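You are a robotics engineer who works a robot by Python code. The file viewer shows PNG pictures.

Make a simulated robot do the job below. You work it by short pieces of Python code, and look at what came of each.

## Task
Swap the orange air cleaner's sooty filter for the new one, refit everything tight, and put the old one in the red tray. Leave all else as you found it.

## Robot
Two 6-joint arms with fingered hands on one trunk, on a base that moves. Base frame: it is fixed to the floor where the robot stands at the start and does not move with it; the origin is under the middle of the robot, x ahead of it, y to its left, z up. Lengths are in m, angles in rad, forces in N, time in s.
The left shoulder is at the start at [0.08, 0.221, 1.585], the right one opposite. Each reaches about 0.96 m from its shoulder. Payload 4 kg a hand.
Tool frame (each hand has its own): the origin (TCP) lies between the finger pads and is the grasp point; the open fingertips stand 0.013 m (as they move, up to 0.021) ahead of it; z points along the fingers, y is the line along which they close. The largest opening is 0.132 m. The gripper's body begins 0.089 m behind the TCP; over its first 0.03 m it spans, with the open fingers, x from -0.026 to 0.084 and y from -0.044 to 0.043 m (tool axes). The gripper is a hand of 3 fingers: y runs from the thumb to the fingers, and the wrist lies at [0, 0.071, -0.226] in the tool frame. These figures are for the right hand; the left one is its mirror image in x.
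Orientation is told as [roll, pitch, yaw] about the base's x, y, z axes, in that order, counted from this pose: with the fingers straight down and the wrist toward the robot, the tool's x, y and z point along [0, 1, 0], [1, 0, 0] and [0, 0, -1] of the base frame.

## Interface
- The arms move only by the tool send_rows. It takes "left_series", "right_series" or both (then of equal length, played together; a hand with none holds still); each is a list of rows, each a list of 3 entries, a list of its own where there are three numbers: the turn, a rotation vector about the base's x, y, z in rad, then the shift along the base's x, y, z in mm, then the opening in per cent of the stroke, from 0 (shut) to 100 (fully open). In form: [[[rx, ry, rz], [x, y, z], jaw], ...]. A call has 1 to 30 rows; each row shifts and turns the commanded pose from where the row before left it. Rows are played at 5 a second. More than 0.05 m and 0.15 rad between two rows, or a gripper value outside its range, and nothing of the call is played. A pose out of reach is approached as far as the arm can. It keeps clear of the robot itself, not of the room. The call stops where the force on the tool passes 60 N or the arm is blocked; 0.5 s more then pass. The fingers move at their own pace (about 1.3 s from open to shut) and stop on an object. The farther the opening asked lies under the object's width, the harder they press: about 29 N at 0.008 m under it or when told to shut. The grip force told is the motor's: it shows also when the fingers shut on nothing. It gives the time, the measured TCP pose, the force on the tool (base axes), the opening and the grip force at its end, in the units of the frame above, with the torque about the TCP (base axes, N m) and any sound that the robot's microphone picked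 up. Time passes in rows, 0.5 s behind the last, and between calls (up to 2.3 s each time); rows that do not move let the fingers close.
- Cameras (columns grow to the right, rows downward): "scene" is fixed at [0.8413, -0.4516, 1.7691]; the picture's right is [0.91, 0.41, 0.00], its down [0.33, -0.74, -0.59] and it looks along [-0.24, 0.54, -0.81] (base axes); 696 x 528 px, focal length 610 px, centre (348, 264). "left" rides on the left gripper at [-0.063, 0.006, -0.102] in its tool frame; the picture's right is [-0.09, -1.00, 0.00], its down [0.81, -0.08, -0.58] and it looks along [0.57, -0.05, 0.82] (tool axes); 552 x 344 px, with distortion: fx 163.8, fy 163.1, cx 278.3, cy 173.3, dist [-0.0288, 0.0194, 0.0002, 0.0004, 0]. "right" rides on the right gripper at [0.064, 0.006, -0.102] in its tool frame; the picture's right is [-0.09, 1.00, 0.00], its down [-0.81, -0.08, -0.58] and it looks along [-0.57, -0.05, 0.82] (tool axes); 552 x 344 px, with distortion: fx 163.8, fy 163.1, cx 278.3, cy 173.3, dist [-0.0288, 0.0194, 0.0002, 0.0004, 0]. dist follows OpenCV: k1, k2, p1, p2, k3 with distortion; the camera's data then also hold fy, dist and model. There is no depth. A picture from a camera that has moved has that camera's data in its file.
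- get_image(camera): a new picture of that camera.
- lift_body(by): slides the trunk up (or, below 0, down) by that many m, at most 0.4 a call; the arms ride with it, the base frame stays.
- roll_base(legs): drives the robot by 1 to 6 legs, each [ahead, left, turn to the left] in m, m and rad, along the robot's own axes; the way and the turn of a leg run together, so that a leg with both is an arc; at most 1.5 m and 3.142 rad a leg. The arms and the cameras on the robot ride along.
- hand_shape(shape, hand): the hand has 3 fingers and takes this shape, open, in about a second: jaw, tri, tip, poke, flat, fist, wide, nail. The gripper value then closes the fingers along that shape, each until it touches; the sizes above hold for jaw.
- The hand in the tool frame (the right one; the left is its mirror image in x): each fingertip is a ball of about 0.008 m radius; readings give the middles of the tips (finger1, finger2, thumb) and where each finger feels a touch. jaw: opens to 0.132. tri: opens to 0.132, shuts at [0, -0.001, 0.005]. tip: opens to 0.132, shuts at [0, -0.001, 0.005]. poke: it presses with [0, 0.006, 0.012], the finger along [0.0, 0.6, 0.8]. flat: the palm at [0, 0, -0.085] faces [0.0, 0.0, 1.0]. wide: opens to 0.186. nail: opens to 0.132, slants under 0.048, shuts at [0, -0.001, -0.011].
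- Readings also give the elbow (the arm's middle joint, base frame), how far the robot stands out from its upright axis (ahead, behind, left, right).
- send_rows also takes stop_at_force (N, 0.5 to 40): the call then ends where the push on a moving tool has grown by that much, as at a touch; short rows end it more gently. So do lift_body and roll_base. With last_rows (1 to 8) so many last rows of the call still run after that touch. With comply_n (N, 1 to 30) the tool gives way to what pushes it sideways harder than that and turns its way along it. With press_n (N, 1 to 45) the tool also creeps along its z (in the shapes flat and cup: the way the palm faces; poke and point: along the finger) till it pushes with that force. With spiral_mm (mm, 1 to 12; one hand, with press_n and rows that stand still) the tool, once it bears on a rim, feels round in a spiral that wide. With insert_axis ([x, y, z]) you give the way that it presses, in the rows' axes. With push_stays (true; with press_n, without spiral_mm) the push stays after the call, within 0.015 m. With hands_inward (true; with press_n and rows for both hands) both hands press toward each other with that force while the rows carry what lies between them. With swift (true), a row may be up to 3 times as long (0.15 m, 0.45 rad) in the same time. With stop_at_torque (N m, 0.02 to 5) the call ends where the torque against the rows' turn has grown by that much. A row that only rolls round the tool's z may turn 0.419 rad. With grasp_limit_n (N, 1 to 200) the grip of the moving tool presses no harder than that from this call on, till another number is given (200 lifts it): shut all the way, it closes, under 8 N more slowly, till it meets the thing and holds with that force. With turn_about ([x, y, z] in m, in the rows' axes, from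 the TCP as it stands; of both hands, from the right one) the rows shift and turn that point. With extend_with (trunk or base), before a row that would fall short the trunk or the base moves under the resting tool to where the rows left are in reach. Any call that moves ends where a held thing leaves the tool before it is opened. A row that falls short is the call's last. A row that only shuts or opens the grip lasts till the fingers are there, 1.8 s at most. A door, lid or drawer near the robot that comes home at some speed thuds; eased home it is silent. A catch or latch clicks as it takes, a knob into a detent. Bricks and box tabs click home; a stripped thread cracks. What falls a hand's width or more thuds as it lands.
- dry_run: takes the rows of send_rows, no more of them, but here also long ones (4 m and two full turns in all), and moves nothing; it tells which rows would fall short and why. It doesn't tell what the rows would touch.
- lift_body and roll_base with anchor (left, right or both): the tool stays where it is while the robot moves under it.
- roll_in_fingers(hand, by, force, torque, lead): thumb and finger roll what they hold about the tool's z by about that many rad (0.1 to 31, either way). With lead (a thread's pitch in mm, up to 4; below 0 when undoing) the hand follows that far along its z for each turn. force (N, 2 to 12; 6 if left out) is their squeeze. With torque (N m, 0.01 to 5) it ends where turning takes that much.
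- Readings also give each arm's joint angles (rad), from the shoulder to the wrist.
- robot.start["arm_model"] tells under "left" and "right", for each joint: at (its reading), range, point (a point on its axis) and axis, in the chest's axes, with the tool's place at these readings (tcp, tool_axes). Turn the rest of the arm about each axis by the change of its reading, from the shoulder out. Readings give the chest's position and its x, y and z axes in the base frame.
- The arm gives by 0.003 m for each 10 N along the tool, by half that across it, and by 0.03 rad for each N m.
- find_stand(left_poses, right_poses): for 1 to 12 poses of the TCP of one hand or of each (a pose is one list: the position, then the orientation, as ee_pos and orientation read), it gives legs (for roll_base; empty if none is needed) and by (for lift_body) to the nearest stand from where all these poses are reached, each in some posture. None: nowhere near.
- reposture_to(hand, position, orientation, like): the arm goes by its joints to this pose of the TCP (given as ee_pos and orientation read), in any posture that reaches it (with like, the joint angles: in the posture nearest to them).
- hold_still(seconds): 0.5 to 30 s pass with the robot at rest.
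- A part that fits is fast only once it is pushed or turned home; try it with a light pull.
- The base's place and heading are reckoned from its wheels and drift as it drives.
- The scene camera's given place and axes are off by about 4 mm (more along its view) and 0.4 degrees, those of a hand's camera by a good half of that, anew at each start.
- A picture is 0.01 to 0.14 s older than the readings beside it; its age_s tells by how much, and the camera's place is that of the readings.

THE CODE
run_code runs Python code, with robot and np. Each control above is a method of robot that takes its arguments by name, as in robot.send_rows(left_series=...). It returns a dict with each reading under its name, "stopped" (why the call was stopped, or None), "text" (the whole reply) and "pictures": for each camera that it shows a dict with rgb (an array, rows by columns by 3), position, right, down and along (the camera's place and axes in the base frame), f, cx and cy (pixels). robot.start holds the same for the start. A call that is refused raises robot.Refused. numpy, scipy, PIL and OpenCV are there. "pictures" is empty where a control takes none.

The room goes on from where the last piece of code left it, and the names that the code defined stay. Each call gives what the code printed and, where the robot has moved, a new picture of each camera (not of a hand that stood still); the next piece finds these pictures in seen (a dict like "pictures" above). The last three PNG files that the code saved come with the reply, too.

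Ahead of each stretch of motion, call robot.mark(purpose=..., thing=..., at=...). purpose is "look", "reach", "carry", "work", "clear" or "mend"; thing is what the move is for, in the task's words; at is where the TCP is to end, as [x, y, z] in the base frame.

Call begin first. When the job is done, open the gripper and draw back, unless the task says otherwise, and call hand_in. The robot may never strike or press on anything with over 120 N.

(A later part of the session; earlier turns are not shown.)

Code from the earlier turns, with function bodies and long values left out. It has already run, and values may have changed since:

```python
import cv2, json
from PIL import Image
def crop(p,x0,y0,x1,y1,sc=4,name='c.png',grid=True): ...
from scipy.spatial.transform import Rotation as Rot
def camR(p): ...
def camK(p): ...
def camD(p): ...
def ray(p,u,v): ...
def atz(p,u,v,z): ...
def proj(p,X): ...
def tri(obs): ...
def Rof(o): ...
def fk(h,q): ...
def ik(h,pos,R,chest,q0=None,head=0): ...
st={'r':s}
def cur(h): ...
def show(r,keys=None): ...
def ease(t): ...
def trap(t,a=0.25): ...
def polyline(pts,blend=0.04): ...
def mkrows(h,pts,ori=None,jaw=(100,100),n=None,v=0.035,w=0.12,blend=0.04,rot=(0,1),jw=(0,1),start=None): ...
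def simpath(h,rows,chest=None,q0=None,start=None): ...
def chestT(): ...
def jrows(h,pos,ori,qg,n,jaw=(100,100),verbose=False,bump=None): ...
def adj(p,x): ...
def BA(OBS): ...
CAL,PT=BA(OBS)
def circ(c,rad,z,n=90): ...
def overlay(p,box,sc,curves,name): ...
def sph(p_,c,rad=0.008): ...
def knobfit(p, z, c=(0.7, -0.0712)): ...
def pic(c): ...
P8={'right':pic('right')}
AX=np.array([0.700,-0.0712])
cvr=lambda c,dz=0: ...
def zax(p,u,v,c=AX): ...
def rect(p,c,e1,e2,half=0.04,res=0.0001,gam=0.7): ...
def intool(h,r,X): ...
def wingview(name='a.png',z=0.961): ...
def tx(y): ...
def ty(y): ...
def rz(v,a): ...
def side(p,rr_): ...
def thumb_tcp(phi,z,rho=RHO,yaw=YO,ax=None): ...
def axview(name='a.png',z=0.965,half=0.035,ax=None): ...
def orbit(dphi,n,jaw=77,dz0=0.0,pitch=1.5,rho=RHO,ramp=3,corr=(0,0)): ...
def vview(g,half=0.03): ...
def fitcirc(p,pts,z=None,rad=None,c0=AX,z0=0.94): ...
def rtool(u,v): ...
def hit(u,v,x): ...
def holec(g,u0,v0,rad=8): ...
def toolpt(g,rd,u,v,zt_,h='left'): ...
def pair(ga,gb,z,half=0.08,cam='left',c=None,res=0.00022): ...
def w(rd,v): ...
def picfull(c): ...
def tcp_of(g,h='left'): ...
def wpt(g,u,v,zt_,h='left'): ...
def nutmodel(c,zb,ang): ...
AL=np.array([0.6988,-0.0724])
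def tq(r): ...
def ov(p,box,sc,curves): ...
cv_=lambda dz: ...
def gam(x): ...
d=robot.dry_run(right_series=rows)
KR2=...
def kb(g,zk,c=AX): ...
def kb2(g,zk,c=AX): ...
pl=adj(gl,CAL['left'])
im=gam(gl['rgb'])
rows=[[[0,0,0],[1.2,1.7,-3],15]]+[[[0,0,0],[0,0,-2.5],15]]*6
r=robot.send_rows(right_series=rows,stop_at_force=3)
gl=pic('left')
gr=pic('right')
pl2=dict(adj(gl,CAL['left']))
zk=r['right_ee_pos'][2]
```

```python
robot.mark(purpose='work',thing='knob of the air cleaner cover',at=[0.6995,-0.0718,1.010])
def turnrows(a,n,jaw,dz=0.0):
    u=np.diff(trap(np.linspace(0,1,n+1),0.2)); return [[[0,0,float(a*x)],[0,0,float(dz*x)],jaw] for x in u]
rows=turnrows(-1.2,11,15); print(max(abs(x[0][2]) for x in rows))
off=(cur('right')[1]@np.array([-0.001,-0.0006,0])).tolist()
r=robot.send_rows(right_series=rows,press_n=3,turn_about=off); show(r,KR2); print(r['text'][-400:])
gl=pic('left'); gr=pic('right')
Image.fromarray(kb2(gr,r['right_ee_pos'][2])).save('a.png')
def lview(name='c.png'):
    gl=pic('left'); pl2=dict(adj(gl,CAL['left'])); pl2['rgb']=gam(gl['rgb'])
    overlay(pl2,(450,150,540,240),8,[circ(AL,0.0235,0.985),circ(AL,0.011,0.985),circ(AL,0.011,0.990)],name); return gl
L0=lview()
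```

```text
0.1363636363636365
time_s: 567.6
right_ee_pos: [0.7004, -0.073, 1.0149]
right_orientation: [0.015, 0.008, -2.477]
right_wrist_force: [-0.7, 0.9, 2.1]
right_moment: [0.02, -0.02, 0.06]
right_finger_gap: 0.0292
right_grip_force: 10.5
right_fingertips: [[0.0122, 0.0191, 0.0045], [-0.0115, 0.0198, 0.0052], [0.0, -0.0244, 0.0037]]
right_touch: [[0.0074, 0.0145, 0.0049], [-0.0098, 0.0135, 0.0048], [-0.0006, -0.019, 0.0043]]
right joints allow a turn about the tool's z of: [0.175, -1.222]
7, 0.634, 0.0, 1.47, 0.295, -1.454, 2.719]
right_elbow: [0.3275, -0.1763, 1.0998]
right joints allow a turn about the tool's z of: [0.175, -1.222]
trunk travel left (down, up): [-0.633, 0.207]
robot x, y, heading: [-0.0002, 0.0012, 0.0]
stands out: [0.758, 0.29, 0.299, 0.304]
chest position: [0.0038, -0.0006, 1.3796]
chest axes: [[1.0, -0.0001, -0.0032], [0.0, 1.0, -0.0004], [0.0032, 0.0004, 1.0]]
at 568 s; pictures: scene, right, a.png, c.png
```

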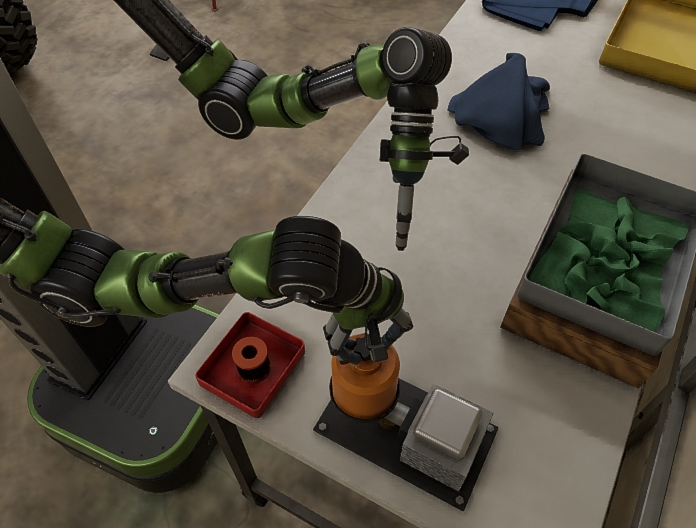

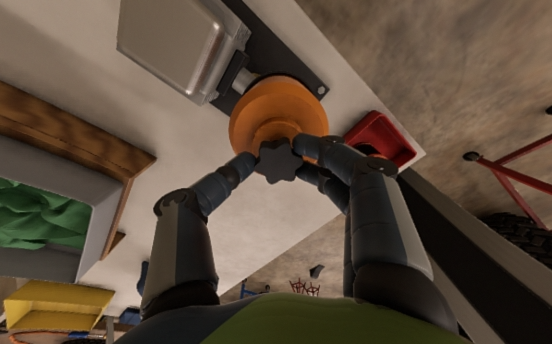

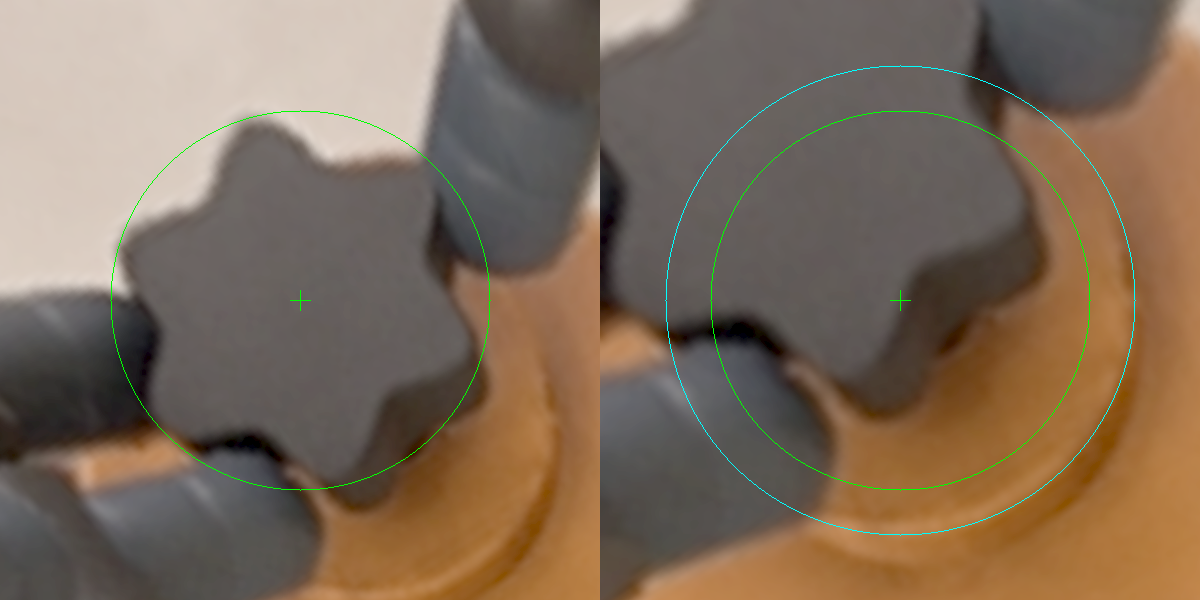

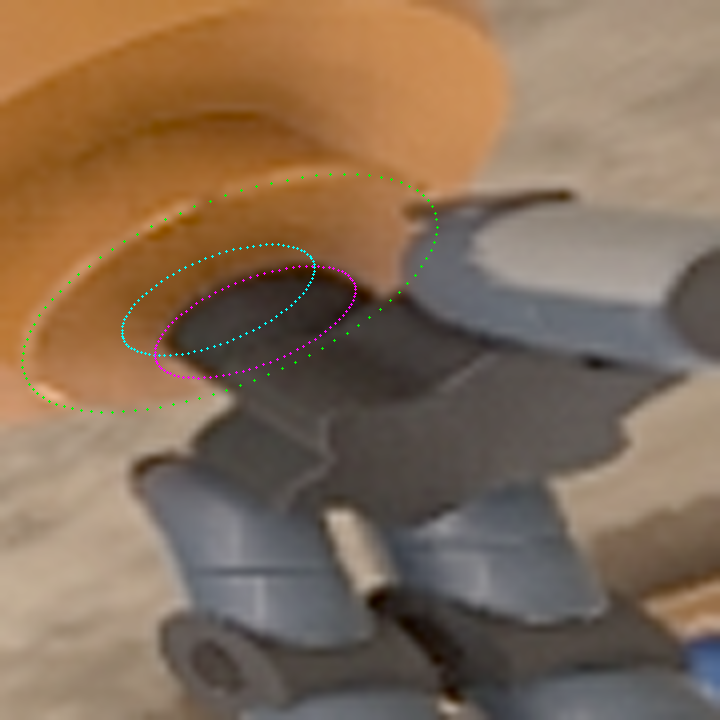

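```python
A60=np.pi/3
def stroke(back_rv=(0,0,0),back_sh=(0,0,0),dz=-0.2,nb=5,nf=7,close=15):
    rows=[[[0,0,0],[0,0,0],36]]
    nb=8 if np.any(back_rv) or np.any(back_sh) else nb
    ub=np.diff(trap(np.linspace(0,1,nb+1),0.05 if nb==8 else 0.2))
    rows+=[[[back_rv[0]*x,back_rv[1]*x,A60*x],(np.array(back_sh)*x).tolist(),36] for x in ub]
    rows+=[[[0,0,0],[0,0,0],close]]
    uf=np.diff(trap(np.linspace(0,1,nf+1),0.2))
    rows+=[[[0,0,-A60*x],[0,0,dz*x],close] for x in uf]
    return rows
# level the hand and centre it on the stud while it turns back
p0,R0_=cur('right')
Rt=Rof([0,0,-2.477+A60]); rv=Rot.from_matrix(Rt@R0_.T).as_rotvec(); print(rv)
rows=[[[0,0,0],[0,0,0],36]]
ub=np.diff(trap(np.linspace(0,1,9),0.1)); print(ub.max()*A60)
rows+=[[(rv*x).tolist(),(np.array([-0.6,0.8,0.5])*x).tolist(),36] for x in ub]
rows+=[[[0,0,0],[0,0,0],15]]
rows+=[[[0,0,-A60*x],[0,0,-0.2*x],15] for x in ub]
r=robot.send_rows(right_series=rows,stop_at_torque=0.25); show(r,KR2)
tot=1.2+A60
gr=pic('right'); Image.fromarray(kb2(gr,r['right_ee_pos'][2])).save('a.png')
```

```text
[-0.00190735  0.01769982  1.04723137]
0.14544410433286084
time_s: 573.3
right_ee_pos: [0.6996, -0.072, 1.0125]
right_orientation: [0.005, -0.004, -2.474]
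right_wrist_force: [1.8, 3.1, -0.8]
right_moment: [0.0, 0.01, 0.06]
right_finger_gap: 0.0313
right_grip_force: 9.6
right_fingertips: [[0.0119, 0.0205, 0.0038], [-0.0126, 0.0215, 0.0042], [0.0, -0.0238, 0.0041]]
right_touch: [[0.0081, 0.0164, 0.0039], [-0.0083, 0.0147, 0.0041], [-0.001, -0.0182, 0.0041]]
right joints allow a turn about the tool's z of: [0.175, -1.222]
at 573 s; pictures: scene, a.png
```

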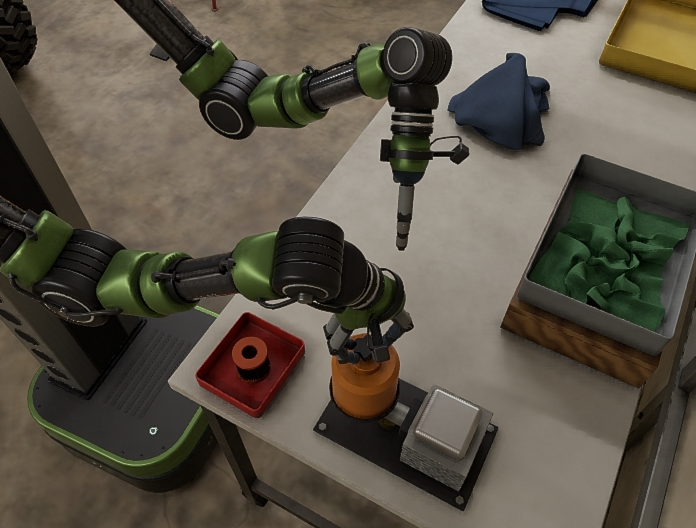

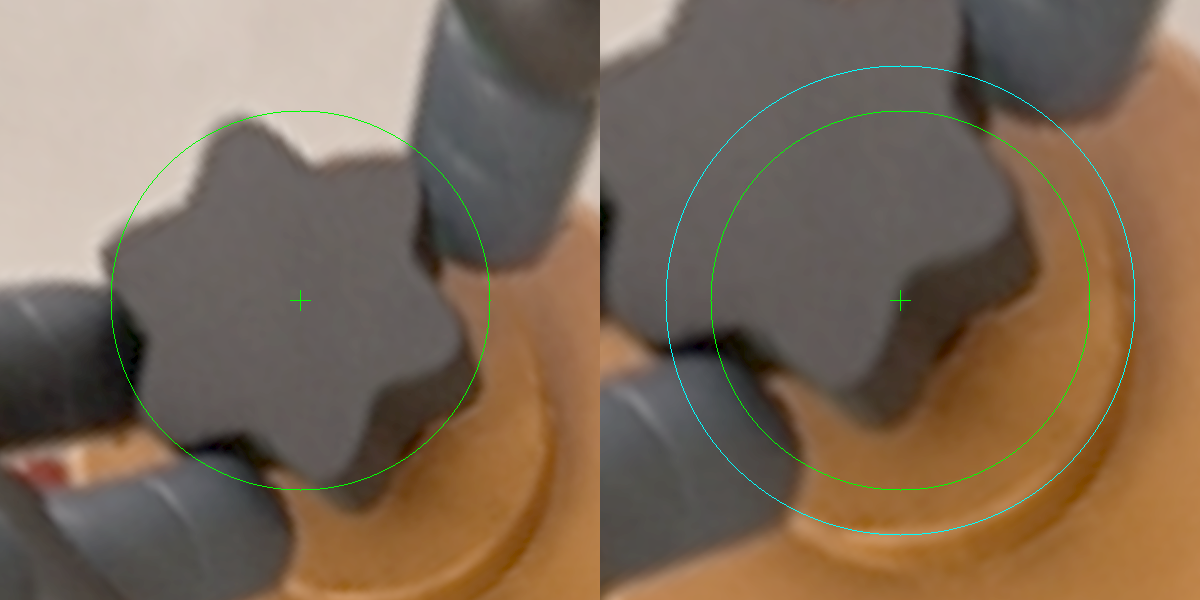

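```python
def stroke(dz=-0.19,nb=6,nf=7,close=15):
    z=-cur('right')[1][:,2]
    rows=[[[0,0,0],[0,0,0],36]]
    rows+=[[[0,0,float(A60*x)],[0,0,0],36] for x in np.diff(trap(np.linspace(0,1,nb+1),0.2))]
    rows+=[[[0,0,0],[0,0,0],close]]
    rows+=[[[0,0,float(-A60*x)],[0,0,0],close] for x in np.diff(trap(np.linspace(0,1,nf+1),0.2))]
    rows[0][1]=[0,0,0]
    return rows
def brief(r):
    st['r']=r; print(r['time_s'],r['right_ee_pos'],r['right_orientation'],r['right_wrist_force'],r['right_moment'],r['right_finger_gap'],r['stopped'],[l for l in r['text'].split('\n') if 'sound' in l or 'heard' in l])
def stroke2(dz=-0.2,close=15):
    ub=np.diff(trap(np.linspace(0,1,9),0.1))
    return [[[0,0,0],[0,0,0],36]]+[[[0,0,float(A60*x)],[0,0,0],36] for x in np.diff(trap(np.linspace(0,1,6),0.2))]+[[[0,0,0],[0,0,0],close]]+[[[0,0,float(-A60*x)],[0,0,float(dz*x)],close] for x in ub]
for i in range(2):
    try:
        r=robot.send_rows(right_series=stroke2()+stroke2(),stop_at_torque=0.25)
    except robot.Refused as e:
        print('refused',e); break
    brief(r); tot+=2*A60
    if r['stopped'] or np.linalg.norm(r['right_wrist_force'])>8: break
print(tot/2/np.pi)
gr=pic('right'); Image.fromarray(kb2(gr,st['r']['right_ee_pos'][2])).save('a.png'); L1=lview()
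```

```text
583.0 [0.6998, -0.0721, 1.0127] [0.002, -0.002, -2.477] [2.7, 1.1, 0.4] [-0.01, -0.02, 0.05] 0.0311 None []
592.8 [0.6993, -0.0718, 1.0122] [0.005, 0.0, -2.478] [1.7, 1.9, -0.1] [0.03, 0.02, 0.01] 0.0308 None []
1.0243192650436075
at 593 s; pictures: scene, a.png, c.png
```

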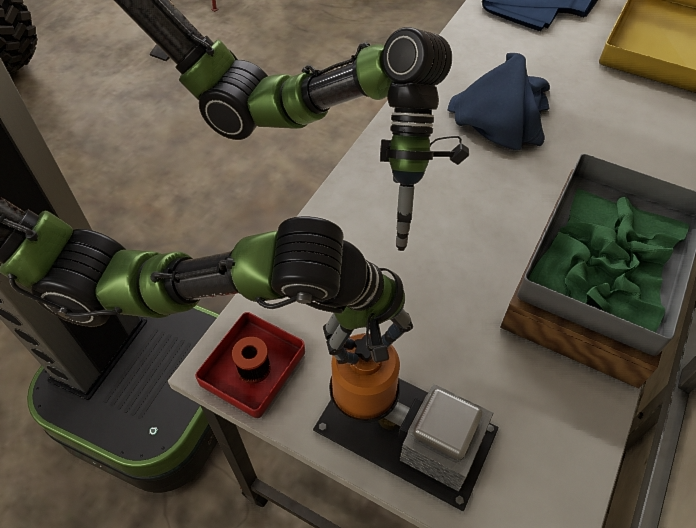

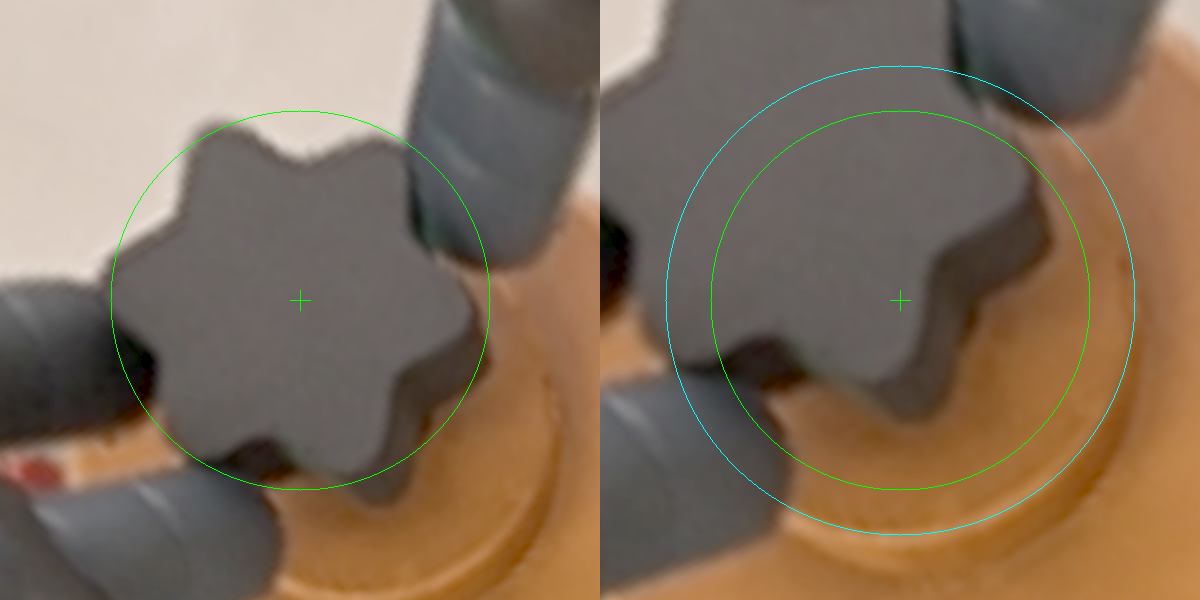

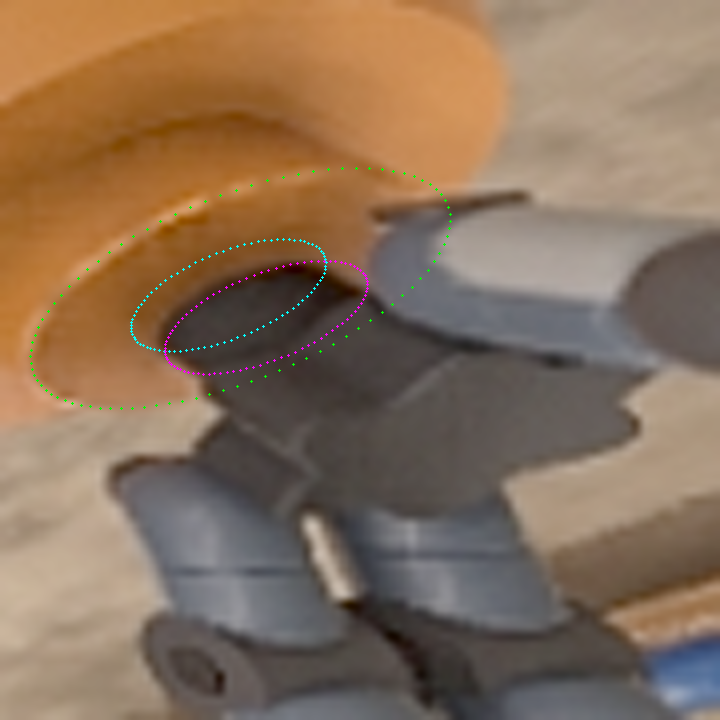

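```python
def phase(g,zk):
    p=adj(g,CAL['right']); c=np.array(st['r']['right_ee_pos'][:2]); return knobfit(p,zk,AX)
ims=[]
for i in range(6):
    r=robot.send_rows(right_series=stroke2(-0.18)+stroke2(-0.18),stop_at_torque=0.2)
    brief(r); tot+=2*A60
    if i%2: ims.append(cv2.resize(phase(r['pictures']['right'] if 'right' in r['pictures'] else pic('right'),r['right_ee_pos'][2]),(450,450)))
    if r['stopped'] or np.linalg.norm(r['right_wrist_force'])>8 or r['right_moment'][2]>0.14: break
print(tot/2/np.pi)
if ims: Image.fromarray(np.hstack(ims)).save('a.png')
L2=lview()
```

```text
602.8 [0.6992, -0.0717, 1.0126] [0.005, -0.002, -2.476] [-0.8, 0.1, 0.3] [-0.01, 0.03, 0.04] 0.0277 None []
612.5 [0.6992, -0.0721, 1.0123] [0.001, -0.002, -2.48] [2.0, 1.6, 0.5] [0.01, 0.01, 0.02] 0.0303 None []
622.5 [0.6997, -0.0714, 1.0131] [0.003, -0.002, -2.471] [-1.2, -0.1, 0.2] [-0.01, 0.03, 0.03] 0.0308 None []
632.4 [0.6994, -0.0724, 1.0129] [0.009, -0.001, -2.473] [2.1, -0.5, -0.1] [0.03, 0.0, 0.01] 0.0292 None []
642.6 [0.6985, -0.0707, 1.0138] [0.008, -0.001, -2.479] [1.6, 1.4, -0.4] [0.03, -0.01, 0.06] 0.0287 None []
652.5 [0.6991, -0.0714, 1.0129] [0.005, -0.004, -2.476] [-0.5, 3.4, 0.4] [0.04, 0.06, 0.04] 0.0311 None []
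3.0243192650436073
at 652 s; pictures: scene, a.png, c.png
```

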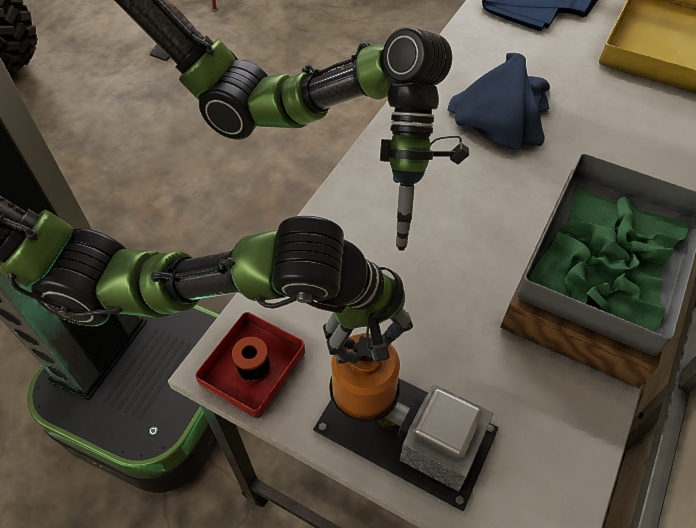

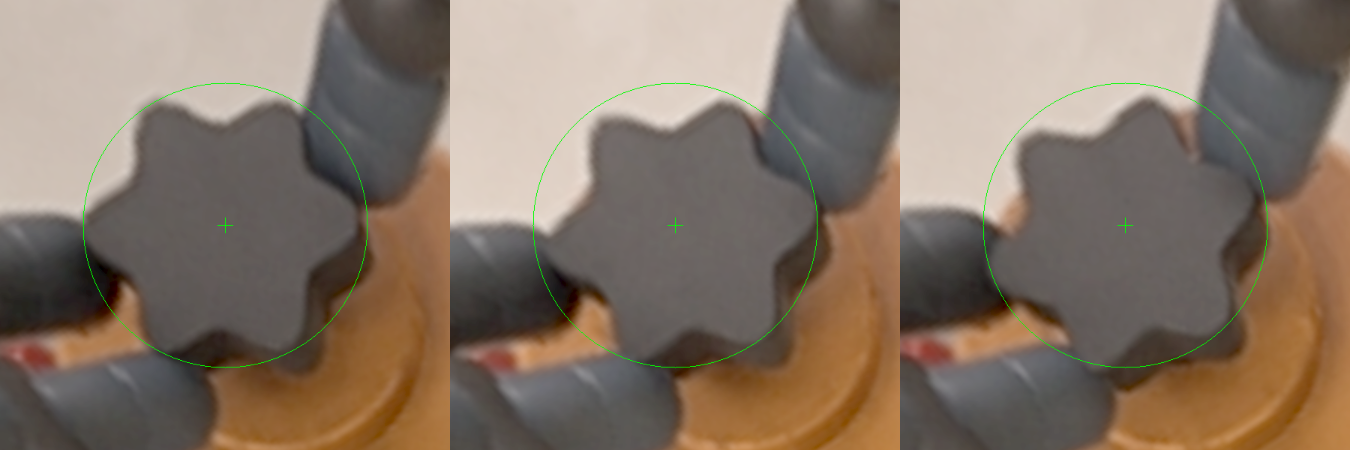

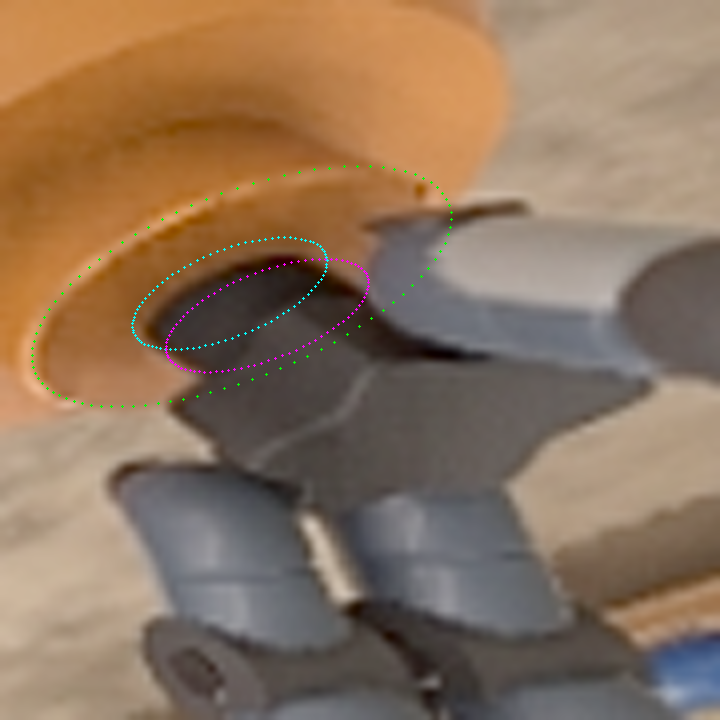

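```python
ims=[]
for i in range(4):
    rows=stroke2(-0.2)+stroke2(-0.2)
    if i==0: rows[1][1]=[0,0,-1.0]; rows[5][1]=[0,0,-1.0]
    r=robot.send_rows(right_series=rows,stop_at_torque=0.16)
    brief(r); tot+=2*A60
    ims.append(cv2.resize(phase(pic('right'),1.0105),(350,350)))
    if r['stopped'] or np.linalg.norm(r['right_wrist_force'])>8 or r['right_moment'][2]>0.11: break
print(tot/2/np.pi); show(r,KR2)
Image.fromarray(np.hstack(ims)).save('a.png')
L3=lview()
```

```text
662.4 [0.6992, -0.071, 1.0111] [0.004, 0.004, -2.475] [-0.6, 4.0, 0.4] [-0.03, -0.03, 0.05] 0.0278 None []
672.3 [0.6992, -0.0714, 1.0107] [0.001, 0.0, -2.474] [-0.4, 3.5, 0.2] [-0.03, 0.03, 0.06] 0.0281 None []
682.2 [0.7002, -0.0705, 1.0107] [0.002, -0.006, -2.467] [0.8, 4.7, -0.3] [0.02, 0.01, 0.02] 0.0297 None []
692.3 [0.6991, -0.0699, 1.0117] [0.002, -0.004, -2.24] [0.4, 3.5, -1.1] [-0.06, 0.01, 0.1] 0.0309 stopped in row 29 (right hand): the torque grew by the amount asked; the commanded pose is now the measured one []
4.357652598376942
time_s: 692.3
right_ee_pos: [0.6991, -0.0699, 1.0117]
right_orientation: [0.002, -0.004, -2.24]
right_wrist_force: [0.4, 3.5, -1.1]
right_moment: [-0.06, 0.01, 0.1]
right_finger_gap: 0.0309
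right_grip_force: 9.9
right_fingertips: [[0.0125, 0.0221, 0.0047], [-0.012, 0.0198, 0.0039], [-0.0005, -0.0238, 0.0026]]
right_touch: [[0.0092, 0.017, 0.0055], [-0.0079, 0.0144, 0.0036], [0.0006, -0.0174, 0.0037]]
right joints allow a turn about the tool's z of: [0.524, -1.047]
stopped in row 29 (right hand): the torque grew by the amount asked; the commanded pose is now the measured one
STOPPED stopped in row 29 (right hand): the torque grew by the amount asked; the commanded pose is now the measured one
at 692 s; pictures: scene, right, a.png, c.png
```

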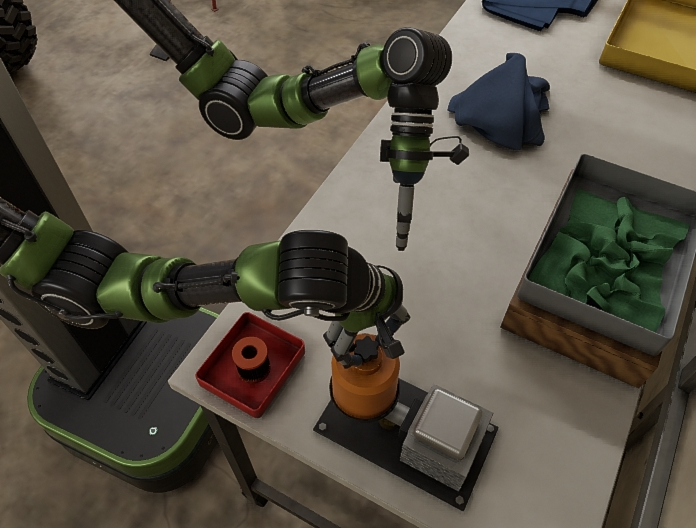

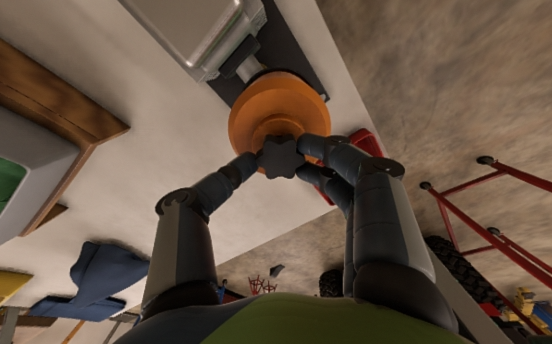

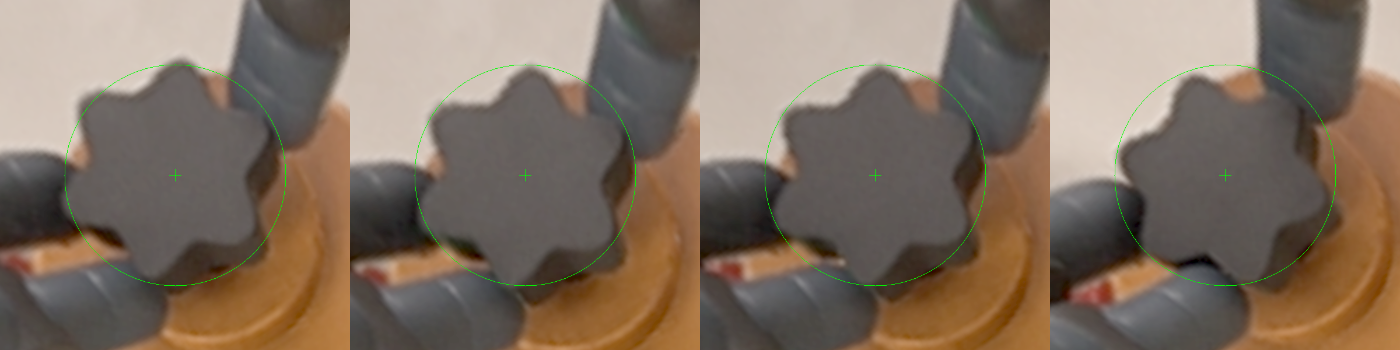

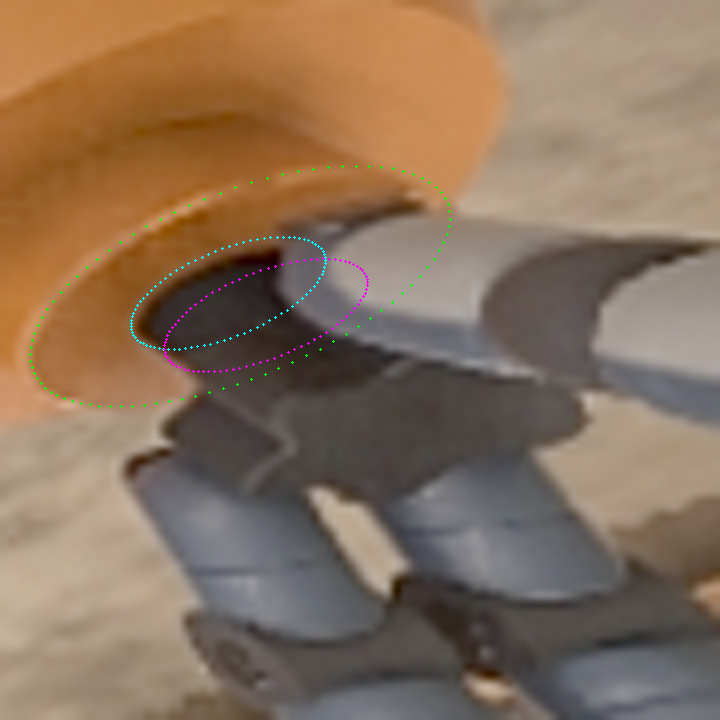

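```python
rows=[[[0,0,0],[0,0,0],12]]*2+[[[0,0,-0.05],[0,0,0],12]]*8+[[[0,0,0],[0,0,0],12]]*2
r=robot.send_rows(right_series=rows,grasp_limit_n=29,stop_at_torque=0.38); show(r,KR2)
Image.fromarray(phase(pic('right'),1.0105)).save('a.png')
```

```text
time_s: 697.6
right_ee_pos: [0.6994, -0.0695, 1.0113]
right_orientation: [0.003, 0.0, -2.627]
right_wrist_force: [4.1, 3.8, 0.3]
right_mean force: [3.25, 3.92, -0.13]
right_moment: [-0.03, 0.06, 0.46]
right_finger_gap: 0.0302
right_grip_force: 29.4
right_fingertips: [[0.0116, 0.0204, 0.0037], [-0.0116, 0.0191, 0.0036], [-0.0003, -0.0227, 0.0028]]
right_touch: [[0.0093, 0.0171, 0.0042], [-0.0095, 0.0143, 0.0042], [0.0011, -0.0171, 0.0027]]
right joints allow a turn about the tool's z of: [0.0, -1.396]
at 698 s; pictures: scene, right, a.png
```

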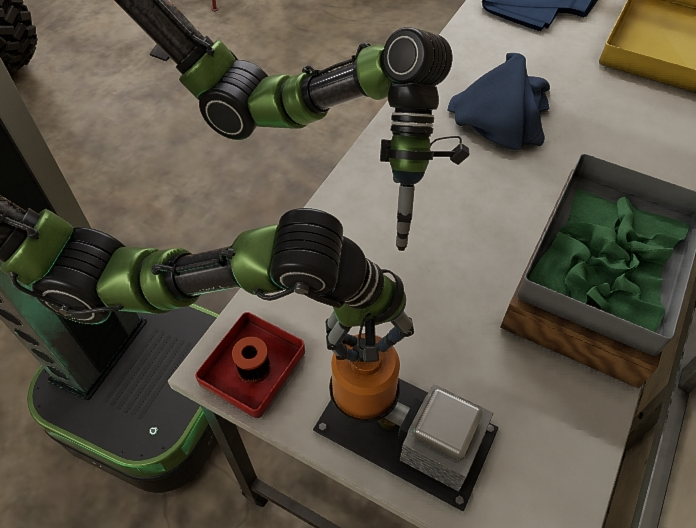

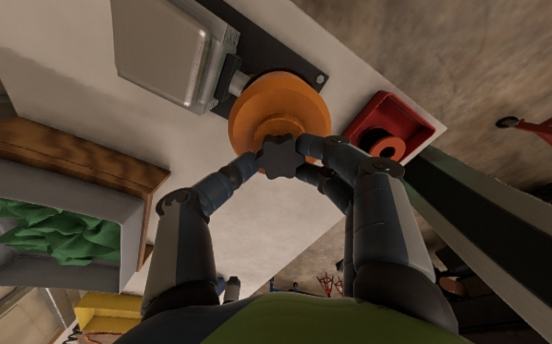

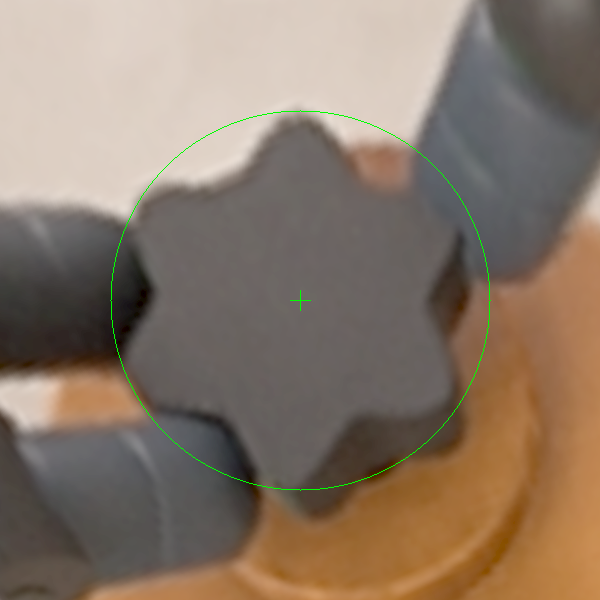

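```python
rows=[[[0,0,-0.025],[0,0,0],12]]*2+[[[0,0,0],[0,0,0],12]]*2
r=robot.send_rows(right_series=rows); show(r,KR2)
Image.fromarray(phase(pic('right'),1.0105)).save('a.png')
```

```text
time_s: 698.5
right_ee_pos: [0.6995, -0.0696, 1.0113]
right_orientation: [0.002, 0.0, -2.675]
right_wrist_force: [4.2, 4.3, 0.6]
right_mean force: [3.52, 4.05, -0.04]
right_moment: [0.01, -0.01, 0.45]
right_finger_gap: 0.0302
right_grip_force: 28.7
right_fingertips: [[0.0116, 0.0204, 0.0037], [-0.0116, 0.0191, 0.0036], [-0.0003, -0.0227, 0.0028]]
right_touch: [[0.0093, 0.0163, 0.0047], [-0.0092, 0.0144, 0.0041], [0.0011, -0.0169, 0.003]]
right joints allow a turn about the tool's z of: [0.0, -1.571]
at 699 s; pictures: scene, a.png
```

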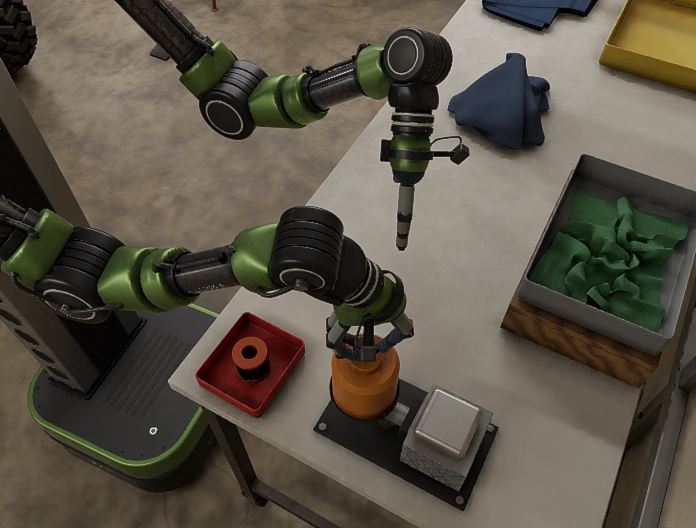

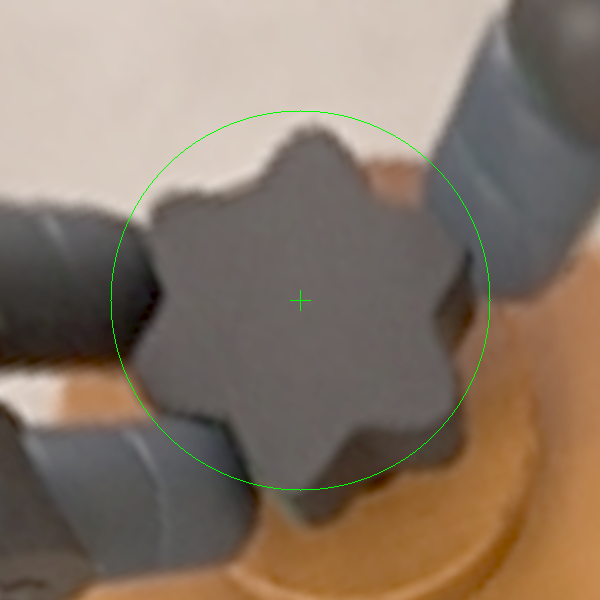

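```python
print(r['text'])
ms=[]
for i in range(6):
    g=robot.get_image(camera='right')
    if 'right_moment' in g: ms.append(g['right_moment'][2])
print(ms, [k for k in g.keys()][:12])
```

```text
time_s: 698.5
left_ee_pos: [0.6586, 0.1719, 1.0336]
left_orientation: [0.004, 0.006, 1.903]
left_wrist_force: [-0.7, 0.9, 1.0]
left_mean force: [-0.2, 0.11, 0.4]
left_moment: [-0.01, 0.0, -0.02]
left_finger_gap: 0.1222
left_grip_force: 0.0
left_shape: jaw
left_fingertips: [[-0.0124, 0.0686, 0.0066], [0.0122, 0.0689, 0.0061], [0.0002, -0.0702, 0.0036]]
left_joint angles: [0.033, 0.621, 0.0, 1.555, 0.7, -1.852, 2.185]
left_elbow: [0.3314, 0.2276, 1.1012]
right_ee_pos: [0.6995, -0.0696, 1.0113]
right_orientation: [0.002, 0.0, -2.675]
right_wrist_force: [4.2, 4.3, 0.6]
right_mean force: [3.52, 4.05, -0.04]
right_moment: [0.01, -0.01, 0.45]
right_finger_gap: 0.0302
right_grip_force: 28.7
right_shape: tip
right_fingertips: [[0.0116, 0.0204, 0.0037], [-0.0116, 0.0191, 0.0036], [-0.0003, -0.0227, 0.0028]]
right_touch: [[0.0093, 0.0163, 0.0047], [-0.0092, 0.0144, 0.0041], [0.0011, -0.0169, 0.003]]
right_joint angles: [-0.211, 0.623, 0.0, 1.482, 0.164, -1.421, 2.918]
right_elbow: [0.3244, -0.1677, 1.0957]
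right joints allow a turn about the tool's z of: [0.0, -1.571]
trunk travel left (down, up): [-0.633, 0.207]
robot x, y, heading: [-0.0002, 0.0012, 0.0]
stands out: [0.763, 0.29, 0.3, 0.305]
chest position: [0.007, 0.0009, 1.3803]
chest axes: [[1.0, 0.0001, -0.0045], [-0.0001, 1.0, -0.001], [0.0045, 0.001, 1.0]]
[] ['stopped', 'text', 'taken', 'pictures']
at 699 s; pictures: none, as the robot has not moved
```

```python
robot.mark(purpose='clear',thing='knob of the air cleaner cover',at=[0.62,-0.29,1.09])
rows=[[[0,0,0],[0,0,0],50]]
rows+=mkrows('right',[[0.6995,-0.071,1.065],[0.62,-0.29,1.09]],[0,0,-2.15],(50,100),n=14,blend=0.025,rot=(0.1,0.9),jw=(0.2,0.8))
d=robot.dry_run(right_series=rows); print(d['text'][:200])
if d['text'].startswith('every'):
    r=robot.send_rows(right_series=rows,grasp_limit_n=200); show(r,KR2)
gs=pic('scene'); s0=robot.start['pictures']['scene']
Image.fromarray(np.hstack([s0['rgb'],gs['rgb']])).save('a.png')
Image.fromarray(np.hstack([cv2.resize(x['rgb'][315:425,315:425],(700,700),interpolation=cv2.INTER_CUBIC) for x in (s0,gs)])).save('b.png')
```

```text
every row is in reach
right fingertips at the last pose, as now bent (base frame): [[0.618, -0.315, 1.086], [0.599, -0.3, 1.086], [0.632, -0.272, 1.087]]
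time_s: 704.9
right_ee_pos: [0.6203, -0.2907, 1.0893]
right_orientation: [-0.003, 0.001, -2.163]
right_wrist_force: [1.0, 0.4, 0.6]
right_moment: [0.02, -0.01, 0.01]
right_finger_gap: 0.132
right_grip_force: 0.2
right_fingertips: [[0.0119, 0.0737, 0.0046], [-0.0123, 0.075, 0.0047], [-0.0008, -0.0751, 0.0042]]
right joints allow a turn about the tool's z of: [0.873, 0.0]
at 705 s; pictures: scene, right, a.png, b.png
```

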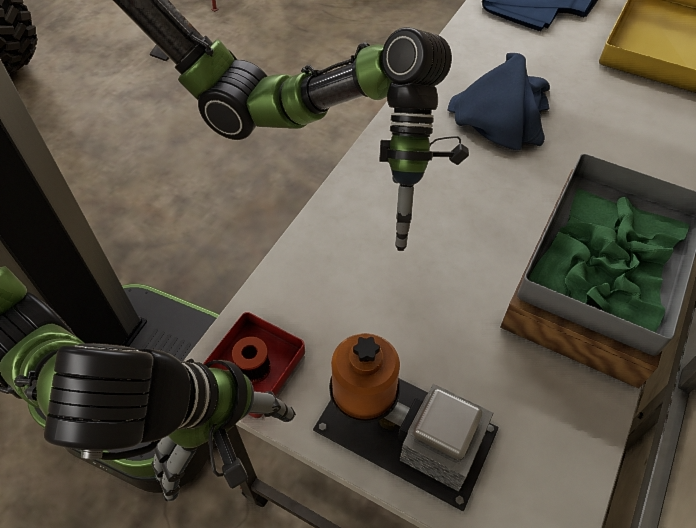

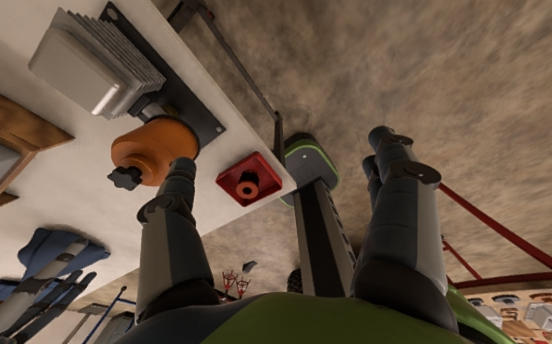

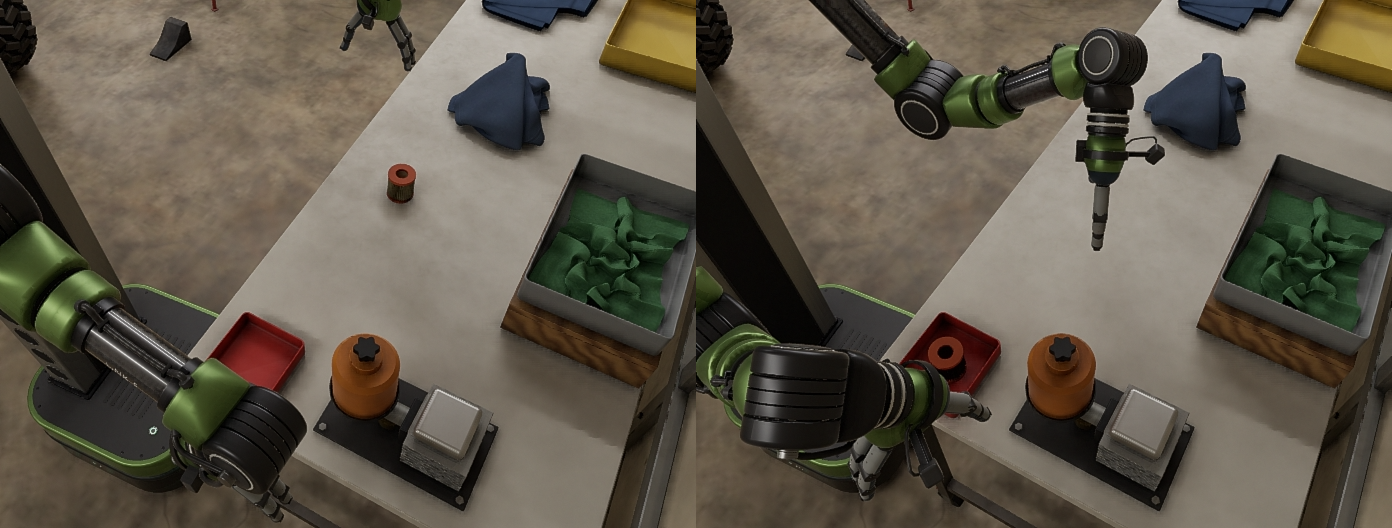

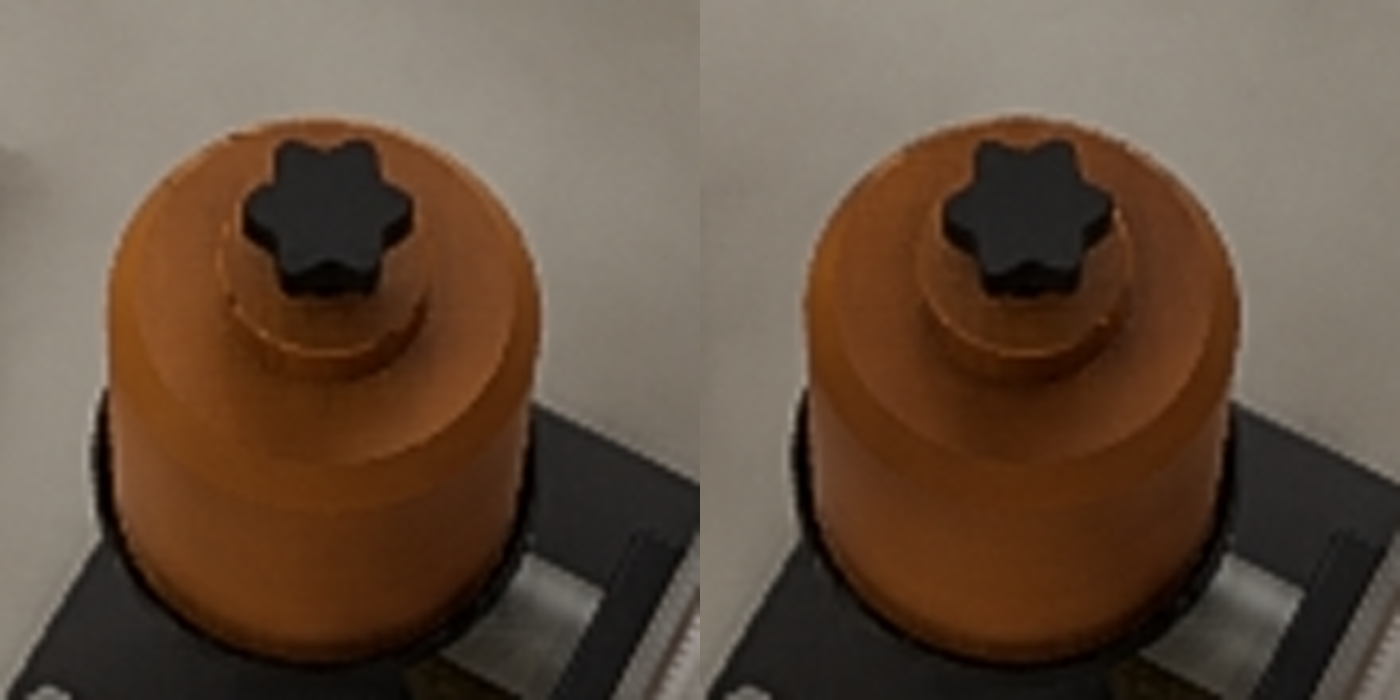

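Request:
hand_in()

```text
Handed in.
```

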